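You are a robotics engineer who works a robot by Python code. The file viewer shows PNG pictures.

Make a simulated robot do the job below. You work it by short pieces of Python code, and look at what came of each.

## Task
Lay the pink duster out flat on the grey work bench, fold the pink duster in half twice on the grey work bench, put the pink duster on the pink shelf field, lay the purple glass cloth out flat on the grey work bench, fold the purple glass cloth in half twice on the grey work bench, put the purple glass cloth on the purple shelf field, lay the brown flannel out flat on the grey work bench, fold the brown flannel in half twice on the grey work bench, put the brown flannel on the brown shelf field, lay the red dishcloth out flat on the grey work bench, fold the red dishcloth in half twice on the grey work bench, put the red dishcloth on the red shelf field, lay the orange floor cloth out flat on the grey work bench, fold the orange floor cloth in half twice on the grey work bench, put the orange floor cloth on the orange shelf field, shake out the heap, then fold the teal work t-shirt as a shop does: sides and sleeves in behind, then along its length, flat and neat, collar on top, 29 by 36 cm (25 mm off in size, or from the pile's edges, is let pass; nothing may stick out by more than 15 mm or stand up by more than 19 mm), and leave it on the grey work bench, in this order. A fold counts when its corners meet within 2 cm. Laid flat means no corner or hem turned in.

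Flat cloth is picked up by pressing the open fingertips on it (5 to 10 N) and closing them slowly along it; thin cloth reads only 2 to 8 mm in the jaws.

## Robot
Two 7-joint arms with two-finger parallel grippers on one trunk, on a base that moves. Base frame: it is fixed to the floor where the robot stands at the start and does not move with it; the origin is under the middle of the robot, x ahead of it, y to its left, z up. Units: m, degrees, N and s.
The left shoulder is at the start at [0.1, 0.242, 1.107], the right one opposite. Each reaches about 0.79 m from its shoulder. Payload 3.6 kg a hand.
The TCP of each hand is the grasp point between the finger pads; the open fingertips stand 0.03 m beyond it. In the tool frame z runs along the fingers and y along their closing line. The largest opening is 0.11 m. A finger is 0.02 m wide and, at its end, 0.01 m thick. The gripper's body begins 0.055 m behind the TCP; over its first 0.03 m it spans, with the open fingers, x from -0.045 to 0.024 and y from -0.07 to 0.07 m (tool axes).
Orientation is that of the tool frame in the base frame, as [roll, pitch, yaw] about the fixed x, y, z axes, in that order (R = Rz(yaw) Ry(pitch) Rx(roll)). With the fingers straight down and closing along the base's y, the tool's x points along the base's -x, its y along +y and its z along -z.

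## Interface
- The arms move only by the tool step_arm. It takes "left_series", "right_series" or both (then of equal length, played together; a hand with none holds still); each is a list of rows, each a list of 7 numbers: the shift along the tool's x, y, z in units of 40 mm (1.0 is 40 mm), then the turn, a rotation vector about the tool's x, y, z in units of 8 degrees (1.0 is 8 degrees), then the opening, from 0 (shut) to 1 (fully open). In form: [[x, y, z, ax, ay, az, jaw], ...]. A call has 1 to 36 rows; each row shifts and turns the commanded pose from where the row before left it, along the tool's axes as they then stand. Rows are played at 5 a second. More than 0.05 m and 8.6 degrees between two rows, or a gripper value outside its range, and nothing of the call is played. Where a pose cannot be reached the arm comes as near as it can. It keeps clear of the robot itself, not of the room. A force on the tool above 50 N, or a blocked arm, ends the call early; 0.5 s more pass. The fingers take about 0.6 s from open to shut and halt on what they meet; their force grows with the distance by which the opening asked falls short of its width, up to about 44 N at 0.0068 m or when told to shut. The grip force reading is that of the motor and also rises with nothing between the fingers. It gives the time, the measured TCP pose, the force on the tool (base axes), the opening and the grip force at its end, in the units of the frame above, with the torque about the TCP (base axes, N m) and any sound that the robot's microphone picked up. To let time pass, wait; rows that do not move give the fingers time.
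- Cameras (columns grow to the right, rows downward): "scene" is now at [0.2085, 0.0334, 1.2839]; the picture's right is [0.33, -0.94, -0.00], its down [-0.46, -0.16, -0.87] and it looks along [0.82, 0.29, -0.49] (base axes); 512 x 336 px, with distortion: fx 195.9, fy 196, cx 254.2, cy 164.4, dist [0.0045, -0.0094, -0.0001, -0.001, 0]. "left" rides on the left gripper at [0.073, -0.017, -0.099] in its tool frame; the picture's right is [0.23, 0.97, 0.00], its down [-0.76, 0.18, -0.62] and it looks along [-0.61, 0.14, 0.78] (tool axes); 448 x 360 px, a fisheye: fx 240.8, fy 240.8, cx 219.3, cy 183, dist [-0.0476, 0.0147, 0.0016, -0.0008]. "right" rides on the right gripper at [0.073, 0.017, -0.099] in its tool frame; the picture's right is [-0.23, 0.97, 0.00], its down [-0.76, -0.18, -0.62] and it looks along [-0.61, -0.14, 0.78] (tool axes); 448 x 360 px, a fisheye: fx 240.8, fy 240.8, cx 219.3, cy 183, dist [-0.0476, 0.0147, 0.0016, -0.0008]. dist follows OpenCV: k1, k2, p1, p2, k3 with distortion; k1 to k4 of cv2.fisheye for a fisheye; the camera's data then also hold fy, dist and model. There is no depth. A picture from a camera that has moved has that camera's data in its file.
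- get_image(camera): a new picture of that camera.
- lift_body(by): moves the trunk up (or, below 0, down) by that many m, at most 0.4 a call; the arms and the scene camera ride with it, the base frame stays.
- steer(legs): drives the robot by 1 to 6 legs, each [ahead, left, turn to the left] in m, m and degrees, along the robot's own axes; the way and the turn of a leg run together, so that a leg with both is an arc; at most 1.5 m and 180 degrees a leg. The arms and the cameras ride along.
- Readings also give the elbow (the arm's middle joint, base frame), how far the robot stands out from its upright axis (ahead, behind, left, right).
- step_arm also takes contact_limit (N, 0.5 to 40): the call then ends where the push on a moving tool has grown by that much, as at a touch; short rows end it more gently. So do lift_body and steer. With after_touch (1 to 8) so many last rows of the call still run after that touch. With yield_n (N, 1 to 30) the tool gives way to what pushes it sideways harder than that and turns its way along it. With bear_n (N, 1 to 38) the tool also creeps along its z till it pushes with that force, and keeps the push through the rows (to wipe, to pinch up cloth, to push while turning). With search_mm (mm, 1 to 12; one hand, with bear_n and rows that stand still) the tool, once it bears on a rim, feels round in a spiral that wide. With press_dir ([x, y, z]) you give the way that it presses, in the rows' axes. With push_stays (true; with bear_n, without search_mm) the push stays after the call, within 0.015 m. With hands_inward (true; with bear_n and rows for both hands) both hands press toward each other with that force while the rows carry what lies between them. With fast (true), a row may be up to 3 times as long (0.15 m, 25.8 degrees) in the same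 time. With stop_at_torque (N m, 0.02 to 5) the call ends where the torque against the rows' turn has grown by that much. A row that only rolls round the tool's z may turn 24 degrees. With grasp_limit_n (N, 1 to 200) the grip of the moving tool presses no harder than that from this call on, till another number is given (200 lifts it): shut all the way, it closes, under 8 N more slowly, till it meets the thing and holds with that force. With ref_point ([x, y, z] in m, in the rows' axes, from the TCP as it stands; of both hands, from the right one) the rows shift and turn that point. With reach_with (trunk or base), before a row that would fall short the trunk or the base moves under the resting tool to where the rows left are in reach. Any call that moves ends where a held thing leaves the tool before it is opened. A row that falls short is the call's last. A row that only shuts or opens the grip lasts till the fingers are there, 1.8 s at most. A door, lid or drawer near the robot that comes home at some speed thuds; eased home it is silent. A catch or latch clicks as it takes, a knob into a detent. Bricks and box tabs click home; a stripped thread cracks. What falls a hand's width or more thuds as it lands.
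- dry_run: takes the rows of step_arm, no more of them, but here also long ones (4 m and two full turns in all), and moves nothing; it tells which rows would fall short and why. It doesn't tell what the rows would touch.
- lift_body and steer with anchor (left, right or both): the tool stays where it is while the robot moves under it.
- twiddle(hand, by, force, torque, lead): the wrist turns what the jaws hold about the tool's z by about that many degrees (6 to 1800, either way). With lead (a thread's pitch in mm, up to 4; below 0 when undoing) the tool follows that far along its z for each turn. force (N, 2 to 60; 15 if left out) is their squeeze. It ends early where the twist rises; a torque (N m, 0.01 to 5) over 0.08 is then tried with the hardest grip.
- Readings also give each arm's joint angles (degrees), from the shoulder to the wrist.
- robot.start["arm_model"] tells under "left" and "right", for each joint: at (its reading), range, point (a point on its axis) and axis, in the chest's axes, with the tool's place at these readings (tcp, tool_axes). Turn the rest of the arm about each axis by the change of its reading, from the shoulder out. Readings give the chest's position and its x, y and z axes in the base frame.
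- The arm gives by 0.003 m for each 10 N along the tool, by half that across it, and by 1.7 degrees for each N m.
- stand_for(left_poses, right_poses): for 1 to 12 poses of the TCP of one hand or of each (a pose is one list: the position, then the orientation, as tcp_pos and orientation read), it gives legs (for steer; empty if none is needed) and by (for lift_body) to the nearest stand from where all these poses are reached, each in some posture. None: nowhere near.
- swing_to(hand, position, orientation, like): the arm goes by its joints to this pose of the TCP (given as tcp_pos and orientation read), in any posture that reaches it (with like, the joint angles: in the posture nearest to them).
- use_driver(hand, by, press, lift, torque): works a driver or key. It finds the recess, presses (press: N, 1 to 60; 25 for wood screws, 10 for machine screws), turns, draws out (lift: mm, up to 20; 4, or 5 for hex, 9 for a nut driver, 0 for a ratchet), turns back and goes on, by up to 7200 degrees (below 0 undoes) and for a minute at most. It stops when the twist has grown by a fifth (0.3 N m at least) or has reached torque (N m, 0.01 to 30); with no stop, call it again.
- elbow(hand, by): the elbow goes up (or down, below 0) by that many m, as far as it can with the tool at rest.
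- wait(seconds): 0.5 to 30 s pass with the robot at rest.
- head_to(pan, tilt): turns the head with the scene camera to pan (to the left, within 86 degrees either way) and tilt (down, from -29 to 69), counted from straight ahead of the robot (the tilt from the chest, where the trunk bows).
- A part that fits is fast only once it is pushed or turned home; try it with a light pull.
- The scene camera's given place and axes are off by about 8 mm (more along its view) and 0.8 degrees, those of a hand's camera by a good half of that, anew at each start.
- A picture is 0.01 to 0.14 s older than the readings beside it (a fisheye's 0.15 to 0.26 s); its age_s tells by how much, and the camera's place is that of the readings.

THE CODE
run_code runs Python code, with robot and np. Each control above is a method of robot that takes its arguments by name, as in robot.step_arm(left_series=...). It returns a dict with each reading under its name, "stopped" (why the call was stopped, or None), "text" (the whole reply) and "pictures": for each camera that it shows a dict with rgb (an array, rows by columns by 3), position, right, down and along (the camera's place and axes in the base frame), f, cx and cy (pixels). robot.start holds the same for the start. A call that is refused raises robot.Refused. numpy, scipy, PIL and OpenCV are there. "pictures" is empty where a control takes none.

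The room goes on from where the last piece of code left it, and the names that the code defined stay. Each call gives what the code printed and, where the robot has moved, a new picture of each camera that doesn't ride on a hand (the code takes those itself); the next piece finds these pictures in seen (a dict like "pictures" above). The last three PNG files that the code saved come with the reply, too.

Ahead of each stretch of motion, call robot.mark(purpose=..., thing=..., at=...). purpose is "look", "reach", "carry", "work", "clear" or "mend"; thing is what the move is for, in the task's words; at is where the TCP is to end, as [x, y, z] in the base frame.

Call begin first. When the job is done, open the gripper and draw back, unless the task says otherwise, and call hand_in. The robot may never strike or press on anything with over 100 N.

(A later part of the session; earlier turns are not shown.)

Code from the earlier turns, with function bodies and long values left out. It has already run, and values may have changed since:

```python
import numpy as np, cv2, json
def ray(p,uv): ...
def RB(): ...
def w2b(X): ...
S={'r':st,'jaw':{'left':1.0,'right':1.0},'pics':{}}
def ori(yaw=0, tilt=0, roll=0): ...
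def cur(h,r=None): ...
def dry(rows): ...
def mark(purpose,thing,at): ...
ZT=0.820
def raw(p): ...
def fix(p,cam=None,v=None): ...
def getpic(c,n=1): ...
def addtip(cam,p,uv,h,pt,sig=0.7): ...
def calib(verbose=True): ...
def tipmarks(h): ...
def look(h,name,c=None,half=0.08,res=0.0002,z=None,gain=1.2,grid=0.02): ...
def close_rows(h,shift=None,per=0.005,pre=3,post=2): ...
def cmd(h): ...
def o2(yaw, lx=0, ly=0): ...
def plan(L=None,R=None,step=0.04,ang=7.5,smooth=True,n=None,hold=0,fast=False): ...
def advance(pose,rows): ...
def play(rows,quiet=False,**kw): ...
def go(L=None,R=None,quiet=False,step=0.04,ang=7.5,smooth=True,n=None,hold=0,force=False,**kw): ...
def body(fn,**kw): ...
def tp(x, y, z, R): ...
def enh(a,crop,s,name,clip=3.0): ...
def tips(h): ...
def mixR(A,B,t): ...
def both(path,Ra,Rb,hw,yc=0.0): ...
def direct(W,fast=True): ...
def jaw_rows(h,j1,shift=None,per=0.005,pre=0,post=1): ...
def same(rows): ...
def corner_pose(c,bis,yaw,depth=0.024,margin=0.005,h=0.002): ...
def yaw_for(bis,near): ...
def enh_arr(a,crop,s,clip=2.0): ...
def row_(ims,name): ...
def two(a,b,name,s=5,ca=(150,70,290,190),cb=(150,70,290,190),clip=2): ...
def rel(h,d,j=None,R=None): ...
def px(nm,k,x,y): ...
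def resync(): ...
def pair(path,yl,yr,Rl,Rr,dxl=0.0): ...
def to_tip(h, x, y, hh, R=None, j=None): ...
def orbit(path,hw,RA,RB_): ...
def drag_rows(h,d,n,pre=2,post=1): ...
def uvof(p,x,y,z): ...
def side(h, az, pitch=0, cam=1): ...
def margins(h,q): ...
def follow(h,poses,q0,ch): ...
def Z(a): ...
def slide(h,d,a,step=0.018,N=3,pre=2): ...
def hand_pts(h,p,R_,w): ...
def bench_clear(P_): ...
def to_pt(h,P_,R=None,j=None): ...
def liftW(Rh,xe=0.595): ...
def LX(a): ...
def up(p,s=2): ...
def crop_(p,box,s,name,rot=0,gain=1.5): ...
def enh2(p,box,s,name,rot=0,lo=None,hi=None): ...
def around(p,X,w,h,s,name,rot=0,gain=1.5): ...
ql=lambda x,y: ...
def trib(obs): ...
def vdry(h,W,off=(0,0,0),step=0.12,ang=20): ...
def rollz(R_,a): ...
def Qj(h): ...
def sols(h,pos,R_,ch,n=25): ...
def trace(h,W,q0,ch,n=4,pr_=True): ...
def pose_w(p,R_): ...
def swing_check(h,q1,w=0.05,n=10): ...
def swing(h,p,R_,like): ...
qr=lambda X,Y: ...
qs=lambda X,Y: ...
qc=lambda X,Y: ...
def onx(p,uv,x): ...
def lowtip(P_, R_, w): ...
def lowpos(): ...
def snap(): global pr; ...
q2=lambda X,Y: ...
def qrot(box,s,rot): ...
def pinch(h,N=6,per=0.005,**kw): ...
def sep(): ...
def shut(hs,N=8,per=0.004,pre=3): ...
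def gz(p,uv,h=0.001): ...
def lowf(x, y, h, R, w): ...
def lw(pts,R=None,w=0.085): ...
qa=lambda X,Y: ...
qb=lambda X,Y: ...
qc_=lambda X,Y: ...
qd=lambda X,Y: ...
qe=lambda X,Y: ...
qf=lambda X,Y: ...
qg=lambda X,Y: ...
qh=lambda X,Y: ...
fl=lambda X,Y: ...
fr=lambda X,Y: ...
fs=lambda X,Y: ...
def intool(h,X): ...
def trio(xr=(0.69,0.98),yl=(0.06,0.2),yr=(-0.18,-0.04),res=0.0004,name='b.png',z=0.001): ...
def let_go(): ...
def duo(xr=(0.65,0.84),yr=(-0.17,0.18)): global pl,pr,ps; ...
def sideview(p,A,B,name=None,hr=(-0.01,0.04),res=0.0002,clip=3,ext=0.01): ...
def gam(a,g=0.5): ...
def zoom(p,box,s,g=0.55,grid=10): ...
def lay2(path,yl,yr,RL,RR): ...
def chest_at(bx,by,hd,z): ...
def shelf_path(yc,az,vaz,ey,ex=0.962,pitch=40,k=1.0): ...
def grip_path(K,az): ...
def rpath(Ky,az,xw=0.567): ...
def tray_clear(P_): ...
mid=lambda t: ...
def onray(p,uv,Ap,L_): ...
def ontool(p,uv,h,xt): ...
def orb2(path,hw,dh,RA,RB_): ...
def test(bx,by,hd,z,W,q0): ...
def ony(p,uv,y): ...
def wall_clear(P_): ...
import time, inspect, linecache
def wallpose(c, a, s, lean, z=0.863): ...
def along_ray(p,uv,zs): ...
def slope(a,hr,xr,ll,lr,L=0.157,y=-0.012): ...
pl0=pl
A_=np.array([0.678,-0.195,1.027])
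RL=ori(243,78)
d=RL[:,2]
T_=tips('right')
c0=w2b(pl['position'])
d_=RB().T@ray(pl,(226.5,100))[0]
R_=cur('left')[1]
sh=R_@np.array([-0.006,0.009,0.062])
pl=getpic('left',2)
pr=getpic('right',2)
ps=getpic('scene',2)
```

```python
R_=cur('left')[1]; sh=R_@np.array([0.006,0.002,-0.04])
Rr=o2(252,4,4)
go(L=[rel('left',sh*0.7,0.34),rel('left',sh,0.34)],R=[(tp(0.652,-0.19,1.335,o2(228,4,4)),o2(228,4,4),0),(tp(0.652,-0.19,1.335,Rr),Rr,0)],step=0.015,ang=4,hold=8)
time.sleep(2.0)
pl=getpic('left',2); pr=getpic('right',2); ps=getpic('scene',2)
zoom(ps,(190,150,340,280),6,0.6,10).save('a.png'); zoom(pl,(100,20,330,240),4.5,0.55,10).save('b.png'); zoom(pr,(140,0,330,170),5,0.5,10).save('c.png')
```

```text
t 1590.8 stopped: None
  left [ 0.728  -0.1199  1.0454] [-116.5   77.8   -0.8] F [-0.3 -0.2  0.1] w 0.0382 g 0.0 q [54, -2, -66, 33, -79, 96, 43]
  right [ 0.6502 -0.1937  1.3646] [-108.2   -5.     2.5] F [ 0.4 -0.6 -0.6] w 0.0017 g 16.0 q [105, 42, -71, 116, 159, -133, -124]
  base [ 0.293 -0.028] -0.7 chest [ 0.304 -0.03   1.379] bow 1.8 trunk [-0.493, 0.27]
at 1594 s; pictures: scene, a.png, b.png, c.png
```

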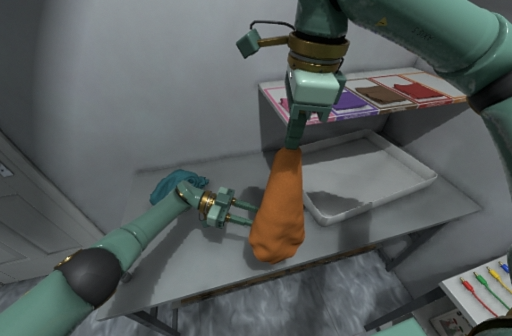

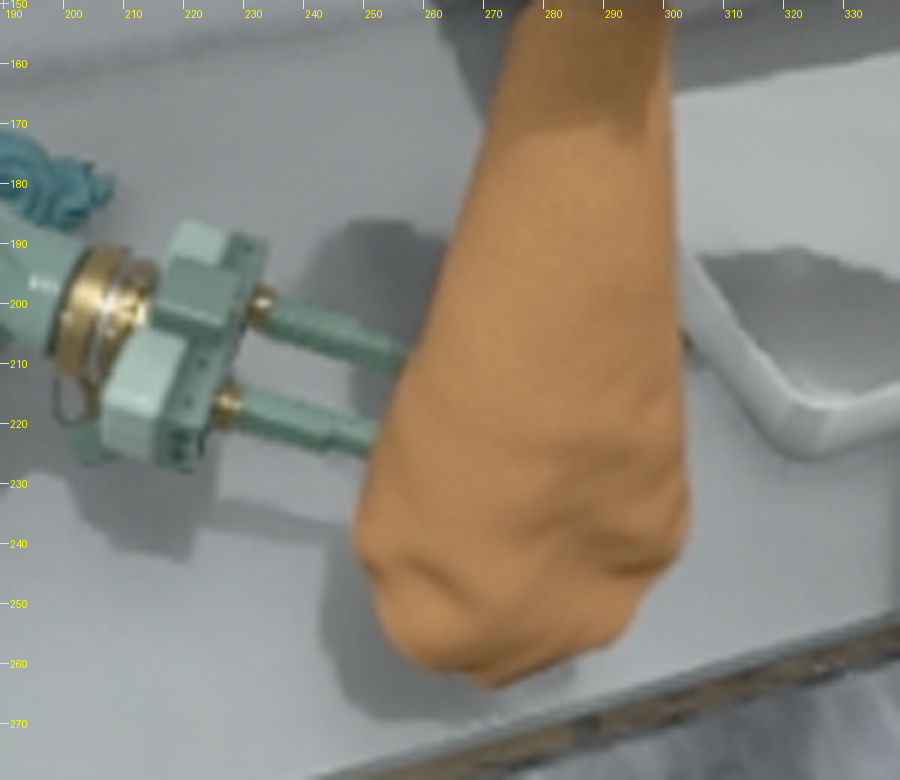

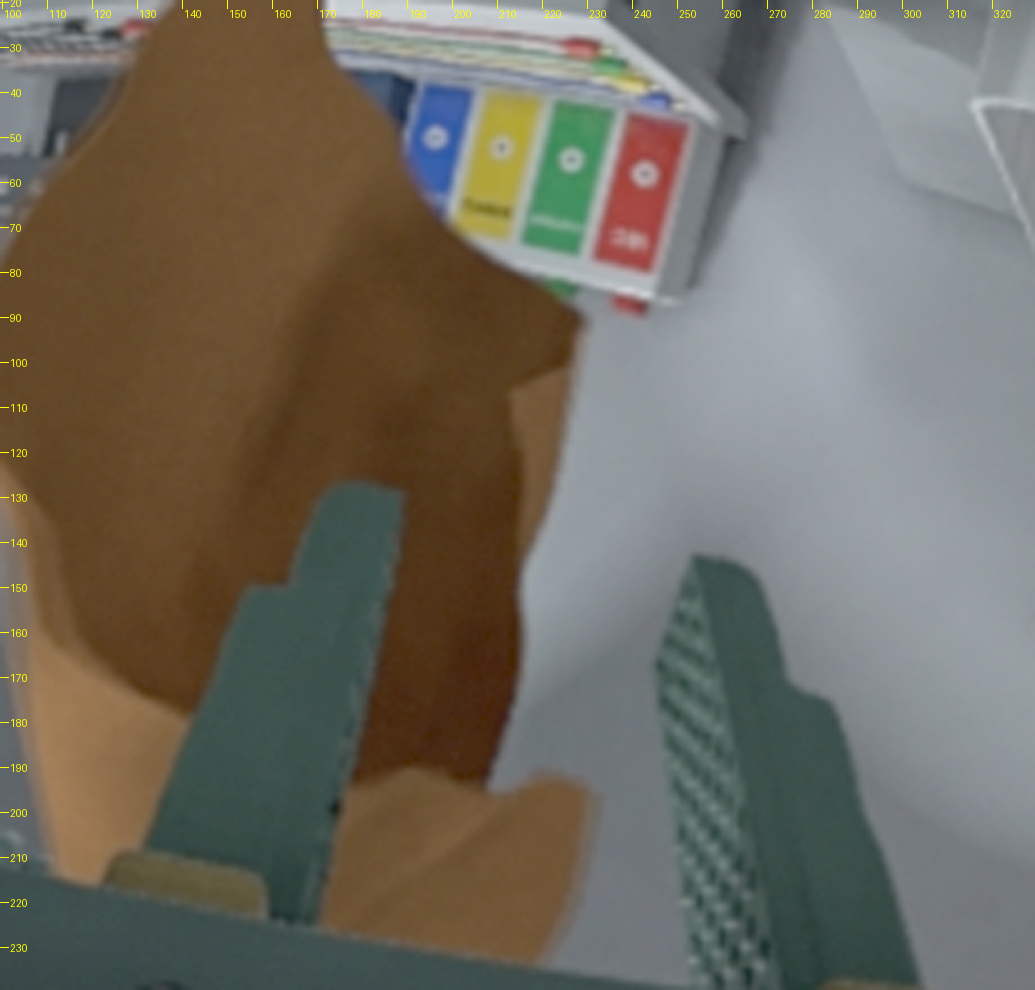

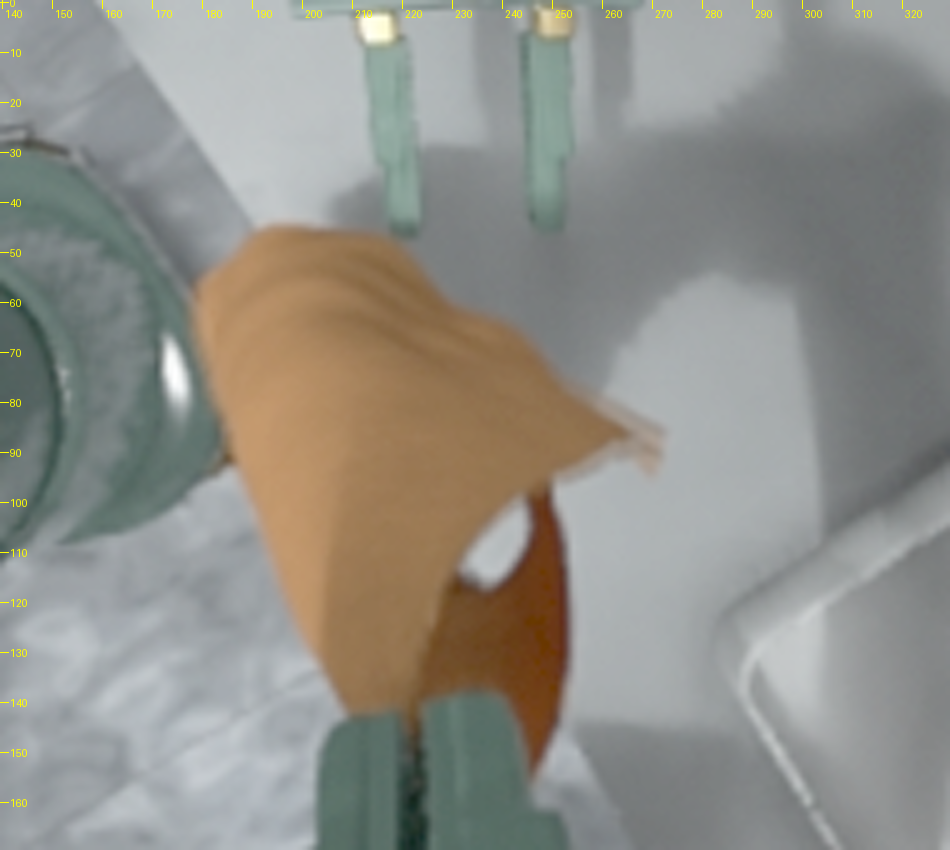

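```python
body('wait',seconds=2.0)
pl1=getpic('left',2)
R_=cur('left')[1]; sh=R_@np.array([0.0,-0.006,0.03])
go(L=[rel('left',sh,0.34)],step=0.015,hold=2)
pl=getpic('left',2); pr=getpic('right',2)
row_([zoom(pl1,(170,60,260,200),7,0.55,10),zoom(pl,(170,60,260,200),7,0.55,10)],'a.png'); zoom(pr,(180,20,300,150),6,0.5,10).save('c.png')
```

```text
t 1601.1 stopped: None
  left [ 0.7086 -0.1428  1.039 ] [-116.5   77.8   -0.8] F [0.3 0.4 0. ] w 0.0382 g 0.1 q [52, -2, -66, 38, -79, 90, 48]
  right [ 0.6502 -0.1937  1.3645] [-108.2   -4.9    2.5] F [-0.7  0.3  0.4] w 0.0017 g 15.7 q [105, 42, -71, 116, 159, -133, -124]
  base [ 0.293 -0.028] -0.7 chest [ 0.305 -0.03   1.379] bow 1.8 trunk [-0.493, 0.27]
at 1601 s; pictures: scene, a.png, c.png
```

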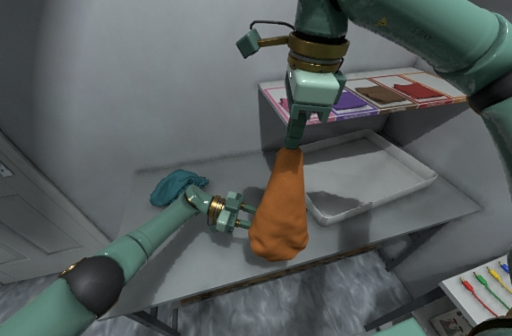

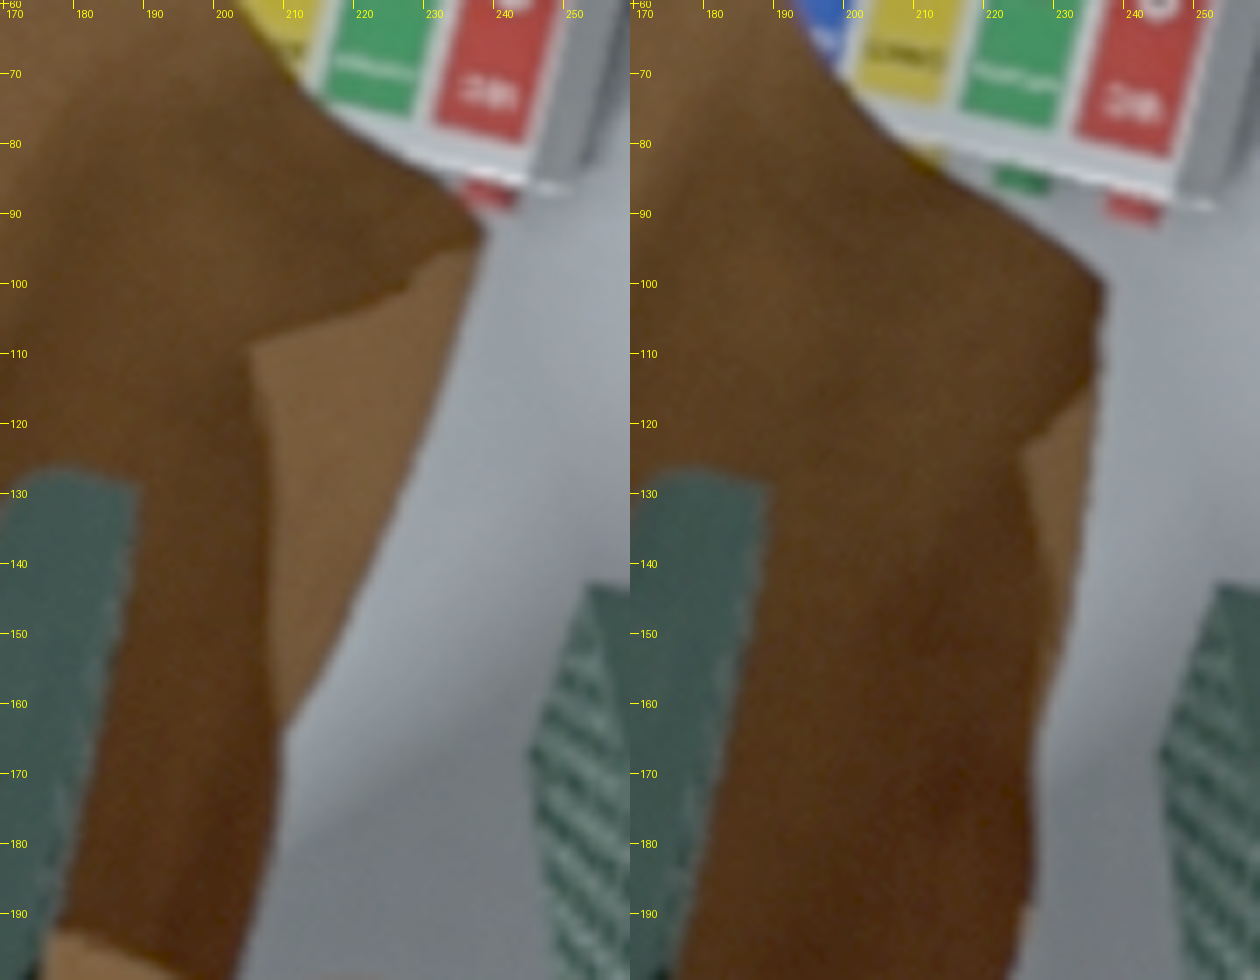

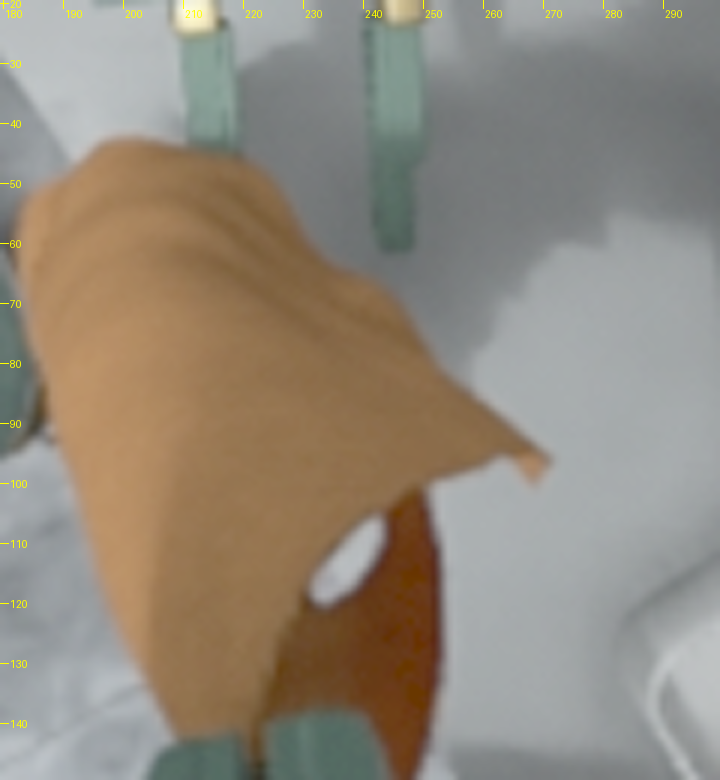

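```python
time.sleep(3.0)
pl1=getpic('left',1)
R_=cur('left')[1]; sh=R_@np.array([0.024,0.0,0.012])
go(L=[rel('left',sh,0.34)],step=0.02,hold=2)
pl=getpic('left',1)
row_([zoom(pl1,(170,80,260,200),7,0.55,10),zoom(pl,(170,80,260,200),7,0.55,10)],'a.png')
```

```text
t 1602.3 stopped: None
  left [ 0.7046 -0.1487  1.014 ] [-116.5   77.9   -0.8] F [ 0.  -0.9 -0.6] w 0.0382 g 0.0 q [52, -8, -67, 25, -79, 94, 39]
  right [ 0.6507 -0.1912  1.3645] [-108.2   -4.9    2.5] F [-0.7 -0.5  0.2] w 0.0017 g 15.6 q [105, 42, -71, 116, 159, -133, -124]
  base [ 0.293 -0.028] -0.7 chest [ 0.304 -0.03   1.379] bow 1.8 trunk [-0.493, 0.27]
at 1602 s; pictures: scene, a.png
```

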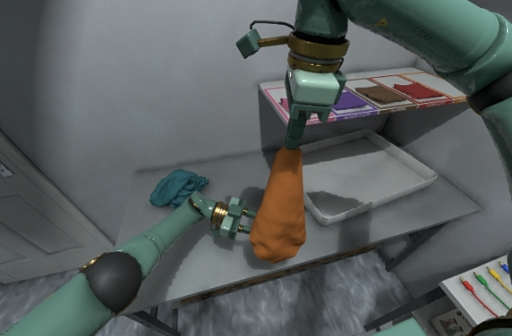

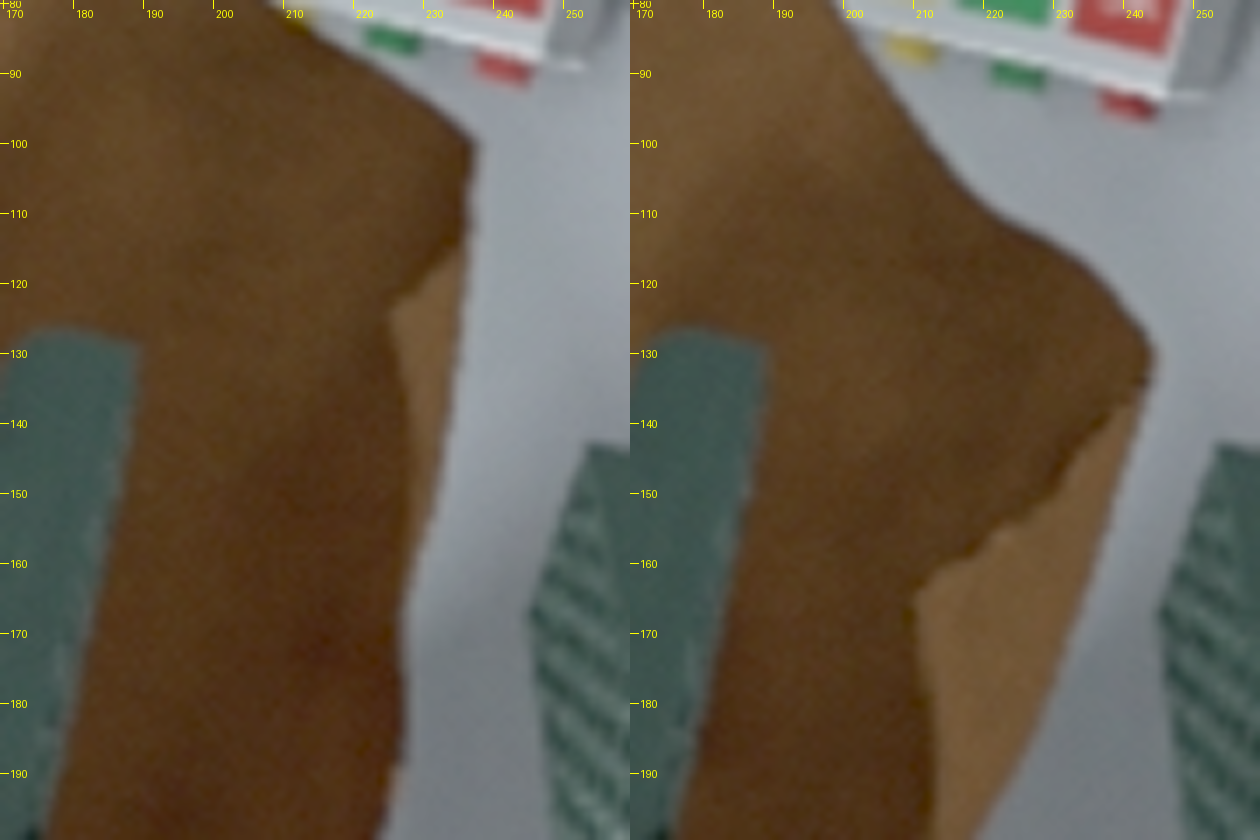

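```python
X,e=trib([(pl1,(225.3,123.5)),(pl,(210,164))]); print(X,e,intool('left',X),np.linalg.norm(X-tips('right')))
T_=tips('right'); c0=w2b(pl['position']); d_=RB().T@ray(pl,(210,164))[0]
for t in np.arange(0.16,0.25,0.01):
    X_=c0+t*d_; print(round(t,3),X_.round(3),round(np.linalg.norm(X_-T_),3),np.round(uvof(pl1,*X_),1),intool('left',X_))
X2,e=trib([(pl1,(237.3,100)),(pl,(244.3,130))]); print(X2,e,intool('left',X2))
```

```text
[ 0.6957 -0.1637  1.0143] [4.9 4.9] [-0.0039 -0.0011 -0.0131] 0.32420948281206047
0.16 [ 0.684 -0.185  1.023] 0.313 [215.  127.1] [-0.0179 -0.0015  0.0086]
0.17 [ 0.681 -0.194  1.027] 0.309 [214.7 129.3] [-0.0234 -0.0006  0.0169]
0.18 [ 0.677 -0.202  1.031] 0.305 [214.5 131.3] [-0.029   0.0003  0.0251]
0.19 [ 0.674 -0.211  1.034] 0.302 [214.2 133. ] [-0.0345  0.0012  0.0334]
0.2 [ 0.671 -0.22   1.038] 0.299 [214.  134.6] [-0.04    0.0021  0.0417]
0.21 [ 0.667 -0.228  1.042] 0.296 [213.8 136. ] [-0.0456  0.003   0.05  ]
0.22 [ 0.664 -0.237  1.045] 0.293 [213.6 137.3] [-0.0511  0.0039  0.0583]
0.23 [ 0.66  -0.245  1.049] 0.291 [213.5 138.5] [-0.0567  0.0048  0.0665]
0.24 [ 0.657 -0.254  1.053] 0.289 [213.3 139.6] [-0.0622  0.0057  0.0748]
[ 0.6892 -0.2126  1.0024] [5.8 5.9] [-0.0021  0.0156  0.0348]
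at 1602 s; pictures: none, as the robot has not moved
```

```python
R_=cur('left')[1]; sh=R_@np.array([-0.025,0.003,0.031])
go(L=[rel('left',R_@np.array([-0.02,0.002,0.012]),0.34),rel('left',sh,0.32)],step=0.014,hold=2)
pl=getpic('left',1)
zoom(pl,(160,70,290,230),6,0.5,10).save('a.png')
```

```text
t 1605.6 stopped: None
  left [ 0.6925 -0.1821  1.0316] [-116.5   77.7   -1. ] F [ 0.7  0.7 -0.1] w 0.0352 g 0.0 q [51, -8, -66, 34, -79, 87, 48]
  right [ 0.6508 -0.1915  1.3644] [-108.2   -4.9    2.5] F [-0.8 -0.3 -1. ] w 0.0017 g 15.9 q [105, 42, -71, 116, 159, -133, -124]
  base [ 0.293 -0.028] -0.7 chest [ 0.304 -0.03   1.379] bow 1.8 trunk [-0.493, 0.27]
at 1606 s; pictures: scene, a.png
```

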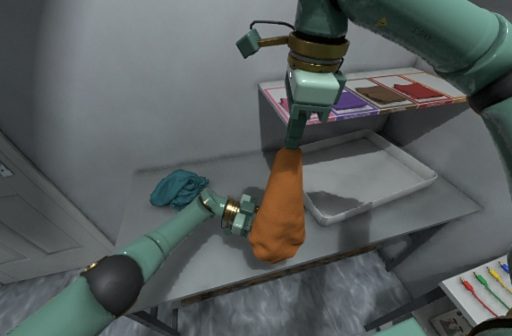

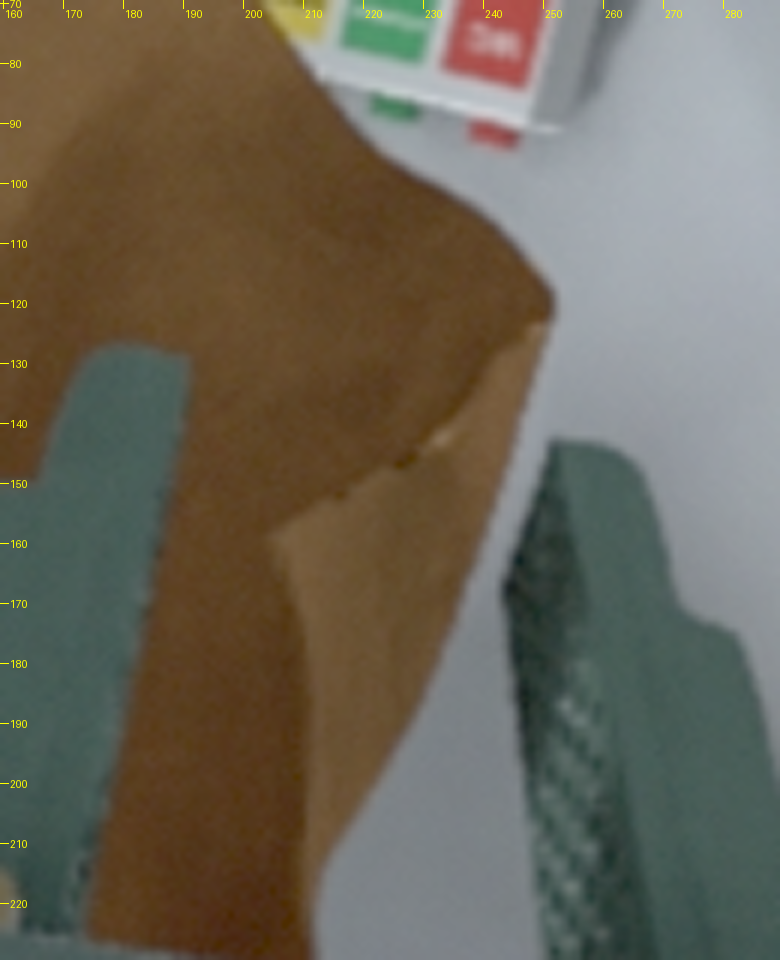

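```python
T_=tips('right'); c0=w2b(pl['position']); d_=RB().T@ray(pl,(204,159))[0]
for t in np.arange(0.11,0.2,0.01):
    X_=c0+t*d_; print(round(t,3),X_.round(3),round(np.linalg.norm(X_-T_),3),intool('left',X_))
```

```text
0.11 [ 0.686 -0.174  1.021] 0.315 [ 0.0111 -0.01   -0.0318]
0.12 [ 0.682 -0.182  1.025] 0.311 [ 0.0057 -0.0094 -0.0235]
0.13 [ 0.678 -0.191  1.028] 0.307 [ 0.0002 -0.0088 -0.0151]
0.14 [ 0.674 -0.199  1.032] 0.304 [-0.0052 -0.0081 -0.0067]
0.15 [ 0.671 -0.208  1.035] 0.3 [-0.0106 -0.0075  0.0017]
0.16 [ 0.667 -0.217  1.039] 0.297 [-0.0161 -0.0069  0.01  ]
0.17 [ 0.663 -0.225  1.042] 0.295 [-0.0215 -0.0063  0.0184]
0.18 [ 0.659 -0.234  1.046] 0.292 [-0.0269 -0.0056  0.0268]
0.19 [ 0.656 -0.242  1.049] 0.29 [-0.0323 -0.005   0.0352]
at 1606 s; pictures: none, as the robot has not moved
```

```python
R_=cur('left')[1]
play({'left':close_rows('left',shift=R_@np.array([0,-0.003,0]),per=0.008,pre=0,post=3)})
print(sep(),tips('left'),tips('right'))
pl=getpic('left',3); pr=getpic('right',2)
row_([zoom(pl,(160,70,290,230),6,0.45,10),zoom(pr,(180,20,300,150),6,0.5,10)],'a.png')
```

```text
t 1612.8 stopped: None
  left [ 0.6903 -0.181   1.031 ] [-116.8   77.7   -0.2] F [-0.   0.6  0.6] w 0.0022 g 19.2 q [50, -6, -66, 36, -79, 86, 50]
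  right [ 0.6508 -0.1917  1.3643] [-108.2   -4.9    2.5] F [ 0.1  0.2 -0.1] w 0.0017 g 15.5 q [105, 42, -71, 116, 159, -133, -124]
  base [ 0.293 -0.028] -0.7 chest [ 0.304 -0.03   1.379] bow 1.8 trunk [-0.493, 0.27]
0.3112622897734586 [ 0.67695301 -0.20716053  1.02460913] [ 0.65279563 -0.18964917  1.33443809]
at 1613 s; pictures: scene, a.png
```

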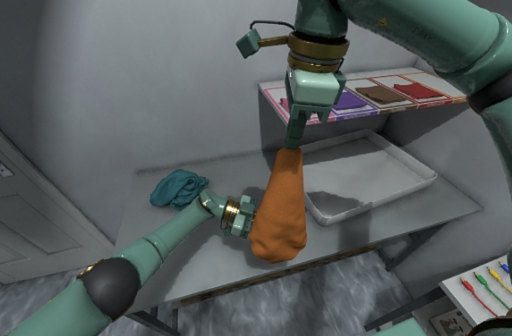

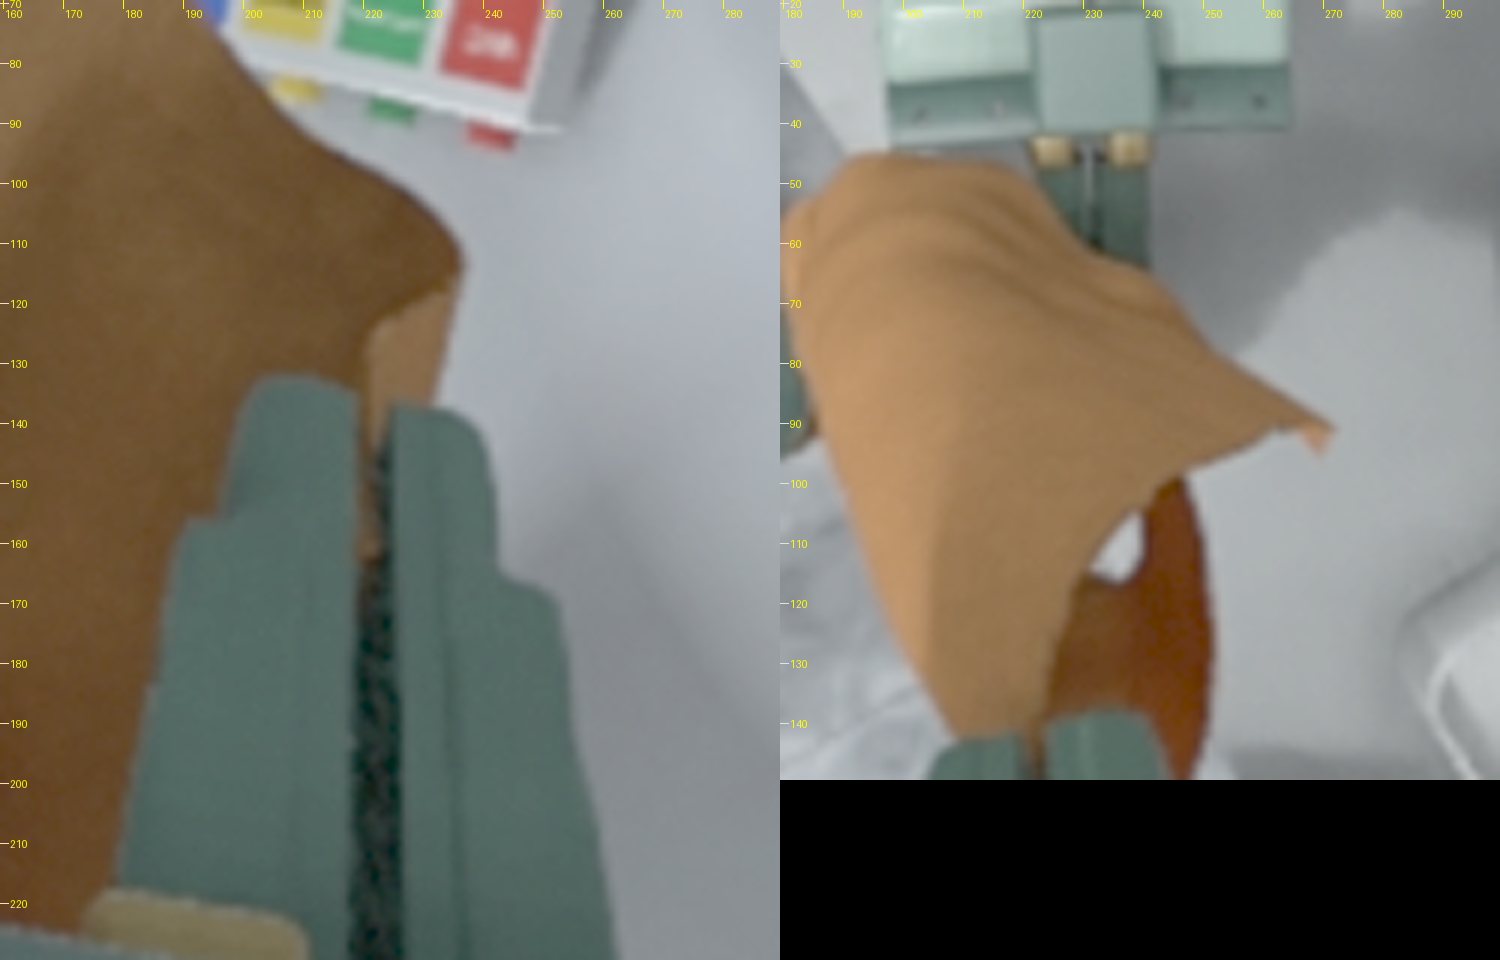

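```python
mark('mend','orange floor cloth',(0.65,-0.08,1.04))
play({'left':[[0,0,0,0,0,0,j] for j in(0.15,0.3)]},quiet=True)
p_,R_=cmd('left'); RL=ori(284,78)
go(L=[(p_-0.05*R_[:,2],R_,0.34),(tp(0.70,-0.07,1.03,ori(255,78)),ori(255,78),0.34)],step=0.03,quiet=True)
W=[(tp(0.652,-0.19,1.335,o2(y_,4,4)),o2(y_,4,4),0) for y_ in(190,126,62,0,-64)]
rows=plan(R=W,n=50); t=dry(rows); print(t)
if 'every row' in t:
    r=go(R=W,L=[(tp(0.665,-0.03,1.035,ori(270,78)),ori(270,78),0.34),(tp(0.642,-0.035,1.045,RL),RL,0.34)],n=50,hold=6)
    ps=getpic('scene',2); pl=getpic('left',2); pr=getpic('right',2)
    zoom(ps,(190,150,340,280),6,0.6,10).save('a.png'); zoom(pl,(100,20,330,240),4.5,0.55,10).save('b.png'); zoom(pr,(140,0,330,170),5,0.5,10).save('c.png')
```

```text
every row is in reach
t 1627.5 stopped: None
  left [ 0.6338 -0.006   1.0503] [-76.7  77.8   0.3] F [ 0.4 -0.1 -0.2] w 0.0379 g 0.1 q [14, 39, -51, 110, -85, 29, 101]
  right [ 0.6486 -0.1925  1.3655] [-63.9  -1.5   5.4] F [-0.3 -0.1 -0.7] w 0.0017 g 15.5 q [150, 37, -125, 117, 155, -86, 150]
  base [ 0.293 -0.028] -0.7 chest [ 0.304 -0.029  1.381] bow 1.7 trunk [-0.493, 0.27]
at 1629 s; pictures: scene, a.png, b.png, c.png
```

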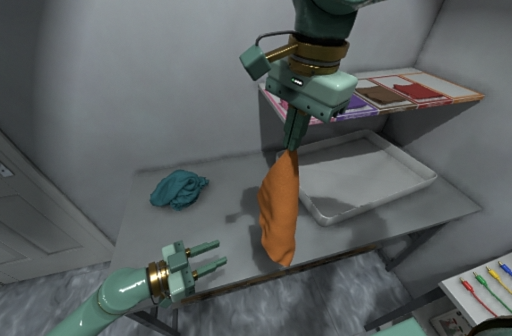

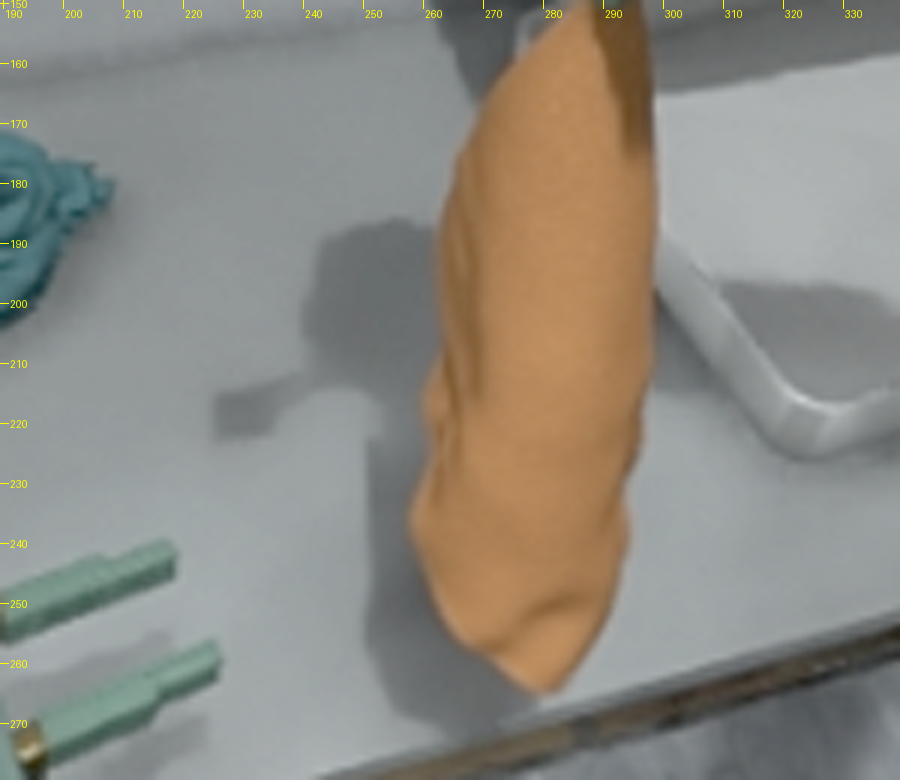

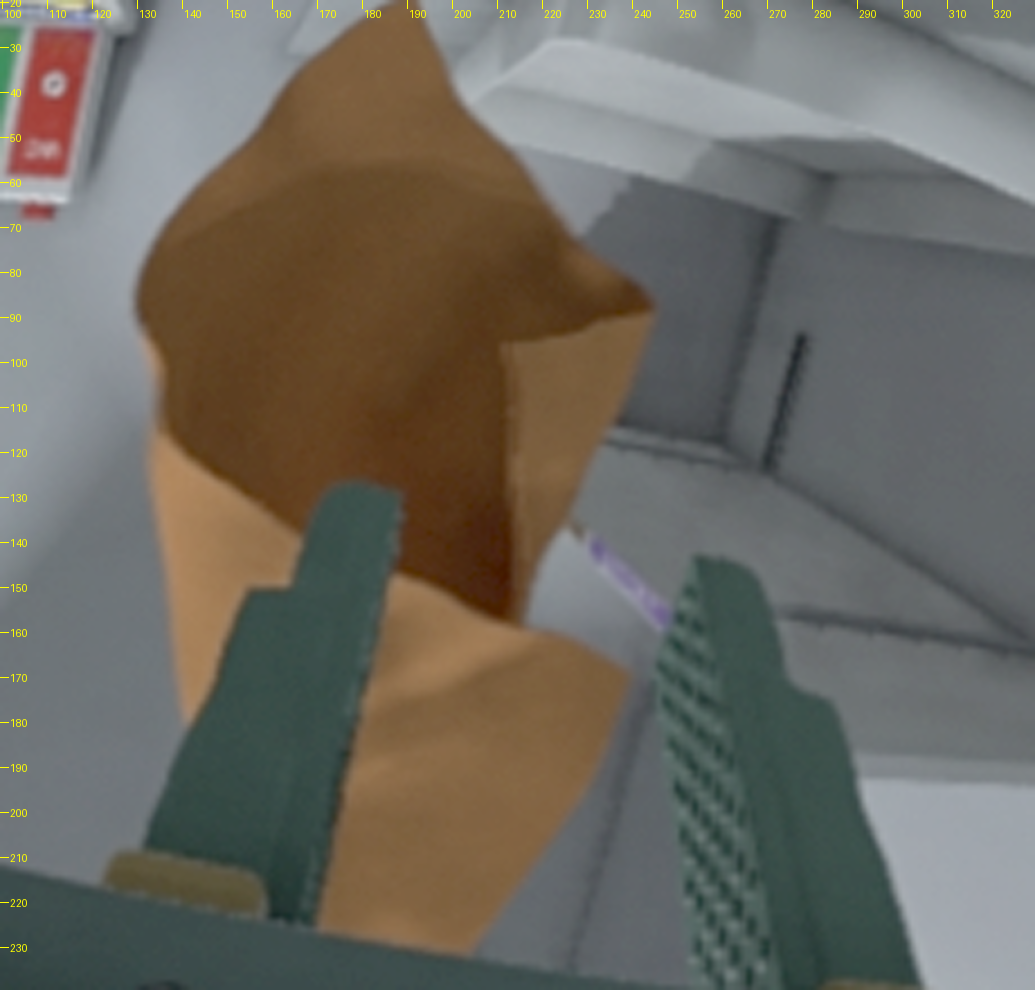

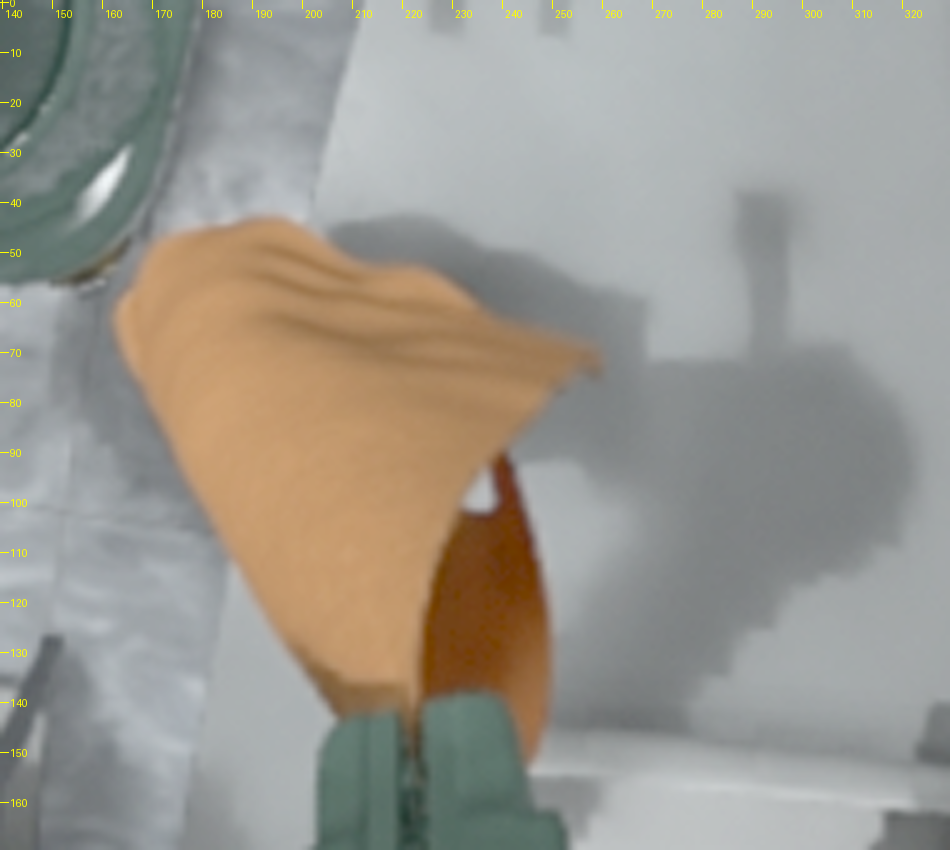

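```python
def onlen(p,uv,T_,L,ts=np.arange(0.09,0.32,0.001)):
    c0=w2b(p['position']); d_=RB().T@ray(p,uv)[0]; X=c0+ts[:,None]*d_; e=np.abs(np.linalg.norm(X-T_,axis=1)-L); return X[np.argmin(e)],e.min()
c0=w2b(pl['position']); d_=RB().T@ray(pl,(210.5,95.5))[0]; t=(-0.168-c0[1])/d_[1]; A_=c0+t*d_; print(A_,np.linalg.norm(A_-tips('right')))
RL=ori(290,78); d=RL[:,2]; pl1=pl
go(L=[to_pt('left',A_-0.08*d+[0,0,-0.006],RL,0.34),to_pt('left',A_-0.03*d+[0,0,-0.012],RL,0.34)],step=0.025,hold=2)
pl=getpic('left',1)
zoom(pl,(160,70,290,230),6,0.5,10).save('a.png')
```

```text
[ 0.66553768 -0.168       1.02629131] 0.3105214560273409
t 1633.8 stopped: None
  left [ 0.6451 -0.1128  1.0254] [-70.2  77.8   0.2] F [0.9 0.6 0.8] w 0.0379 g 0.1 q [16, 21, -58, 100, -117, 20, 129]
  right [ 0.6485 -0.1925  1.3656] [-63.9  -1.5   5.4] F [ 0.3 -0.6 -1. ] w 0.0017 g 15.7 q [150, 37, -125, 117, 155, -86, 150]
  base [ 0.293 -0.028] -0.7 chest [ 0.303 -0.029  1.381] bow 1.7 trunk [-0.493, 0.27]
at 1634 s; pictures: scene, a.png
```

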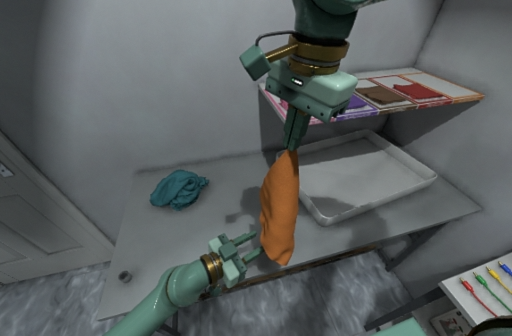

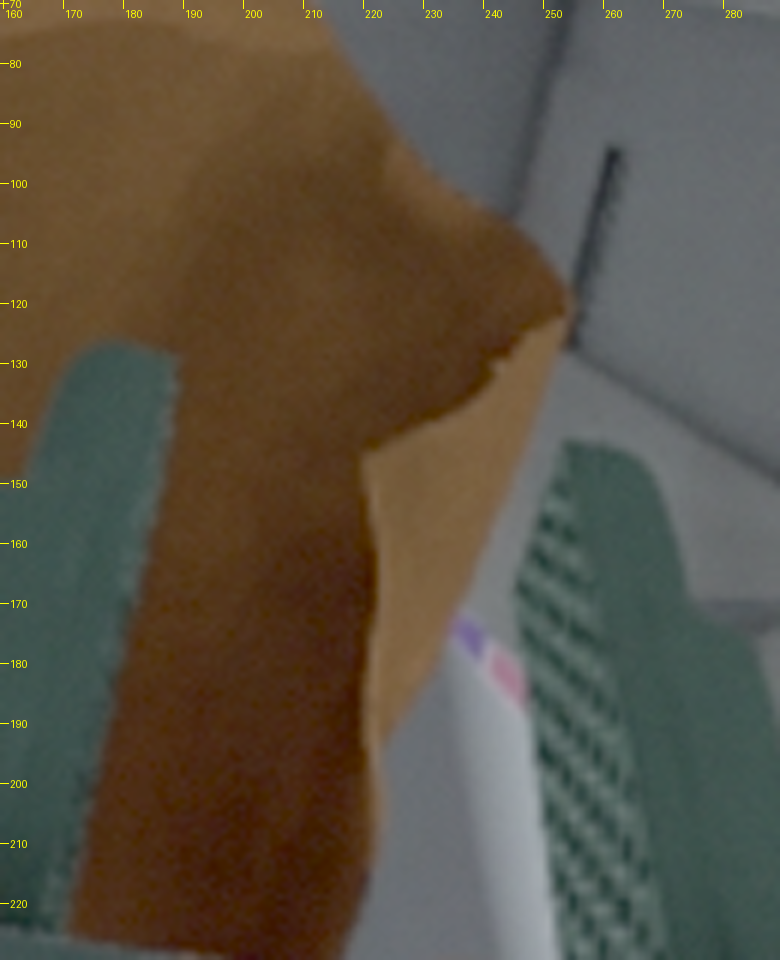

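```python
X1,e=trib([(pl1,(210.5,95.5)),(pl,(220,145))]); print(X1,e,intool('left',X1))
X2,e=onlen(pl,(220,145),tips('right'),0.3095); print(X2,e,intool('left',X2))
v=(intool('left',X1)+intool('left',X2))/2
R_=cur('left')[1]; sh=R_@np.array([v[0]-0.005,v[1]+0.002,v[2]+0.02])
go(L=[rel('left',R_@np.array([v[0]*0.8,v[1],v[2]*0.5]),0.34),rel('left',sh,0.32)],step=0.014,hold=2)
pl=getpic('left',1)
zoom(pl,(160,70,290,230),6,0.5,10).save('a.png')
```

```text
[ 0.6656 -0.1637  1.0247] [1.5 2.4] [-0.0109  0.0018  0.0237]
[ 0.67250351 -0.17480593  1.02732972] 8.614101123782802e-05 [-0.0162  0.0045  0.0357]
t 1635.5 stopped: None
  left [ 0.6686 -0.1609  1.0323] [-70.2  77.7   0.1] F [-0.1  0.1 -0.3] w 0.0355 g 0.1 q [20, 12, -58, 92, -122, 22, 132]
  right [ 0.6487 -0.1924  1.3655] [-63.9  -1.5   5.4] F [-0.7  0.6 -0.2] w 0.0017 g 16.2 q [150, 37, -125, 117, 155, -87, 150]
  base [ 0.293 -0.028] -0.7 chest [ 0.305 -0.03   1.38 ] bow 1.7 trunk [-0.493, 0.27]
at 1636 s; pictures: scene, a.png
```

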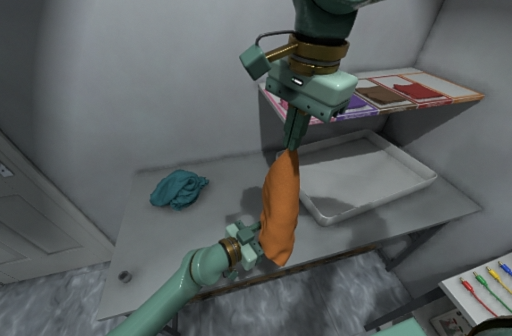

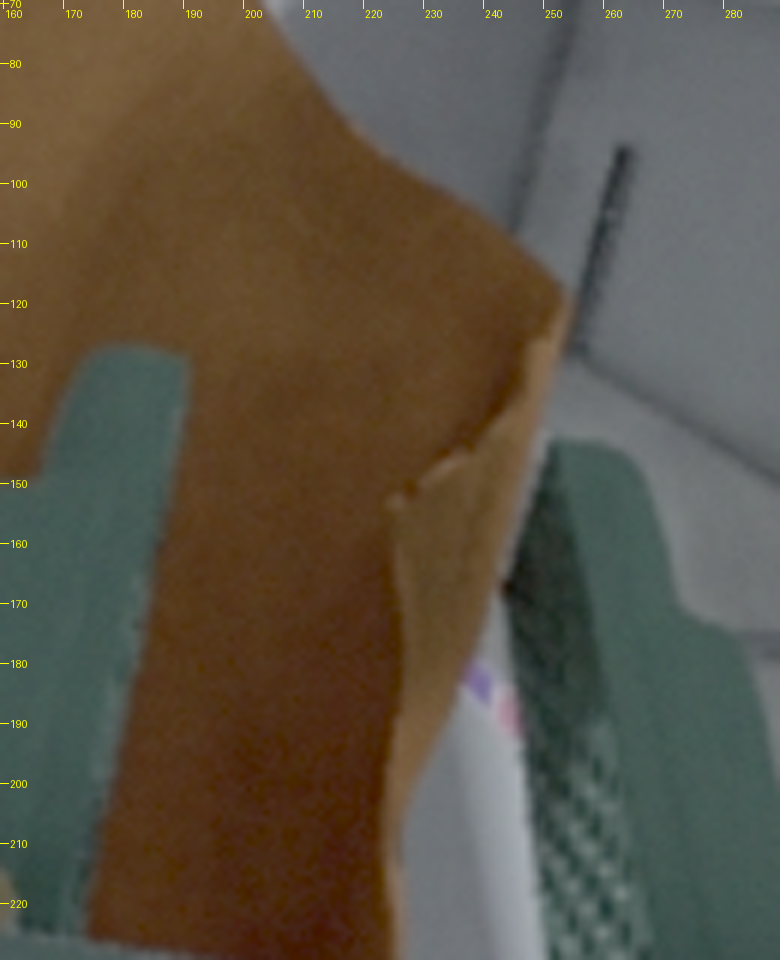

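```python
R_=cur('left')[1]
play({'left':close_rows('left',shift=R_@np.array([0.001,0.002,0.002]),per=0.009,pre=0,post=2)})
print(sep())
if S['r']['left_grip_width']>0.0012:
    RlH=o2(270,-8,-8); RrH=o2(88,-8,8); RlE=o2(292,0,-10); RrE=o2(62,0,9); YC=-0.005
    C0=(tips('left')+tips('right'))/2; d0=(tips('left')-tips('right')); L0=np.linalg.norm(d0); d0/=L0
    Lw=[];Rw=[]; Rl0=cmd('left')[1]
    for t,yw in((0.06,-15),(0.2,35),(0.45,70),(0.75,85),(1.0,88)):
        c=C0*(1-t)+np.array([0.603,YC,1.185])*t
        a=t*np.pi/2; d=d0*np.cos(a)+np.array([0,1,0])*np.sin(a); d*=(0.148+0.002*t)/np.linalg.norm(d)
        Rl_=mixR(Rl0,RlH,t); Rr_=o2(yw,4-12*t,4+4*t)
        Lw.append((tp(*(c+d),Rl_),Rl_,0)); Rw.append((tp(*(c-d),Rr_),Rr_,0))
    mark('carry','orange floor cloth',[0.9,-0.16,0.86])
    go(L=Lw,R=Rw,step=0.03,hold=4); body('head_to',pan=5,tilt=45)
    pr=getpic('right',1); ps=getpic('scene',1); pl=getpic('left',1)
    row_([zoom(pl,(140,20,320,220),4,g=0.5,grid=20),zoom(pr,(120,20,300,220),4,g=0.45,grid=20)],'a.png')
    zoom(ps,(120,110,410,336),4,g=0.5,grid=20).save('b.png')
```

```text
t 1638.7 stopped: None
  left [ 0.6716 -0.1616  1.0326] [-70.1  77.6   0. ] F [0.6 0.7 0.2] w 0.0019 g 33.7 q [21, 11, -58, 91, -121, 22, 131]
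  right [ 0.6486 -0.1926  1.3655] [-63.9  -1.5   5.4] F [-0.1 -0.2  1. ] w 0.0017 g 16.0 q [150, 37, -125, 117, 155, -87, 150]
  base [ 0.293 -0.028] -0.7 chest [ 0.305 -0.031  1.38 ] bow 1.7 trunk [-0.493, 0.27]
0.3110134182667028
t 1645.1 stopped: None
  left [0.6064 0.1472 1.214 ] [-89.6   7.7  -7.9] F [-0.4 -0.5 -0.4] w 0.0019 g 33.4 q [75, 51, -66, 130, -124, 122, 126]
  right [ 0.6071 -0.1591  1.2152] [87.8  7.9  8.4] F [0.1 0.4 0.1] w 0.0017 g 15.3 q [97, 44, -92, 127, 134, -99, 24]
  base [ 0.293 -0.028] -0.7 chest [ 0.306 -0.03   1.38 ] bow 1.7 trunk [-0.493, 0.27]
at 1647 s; pictures: scene, a.png, b.png
```

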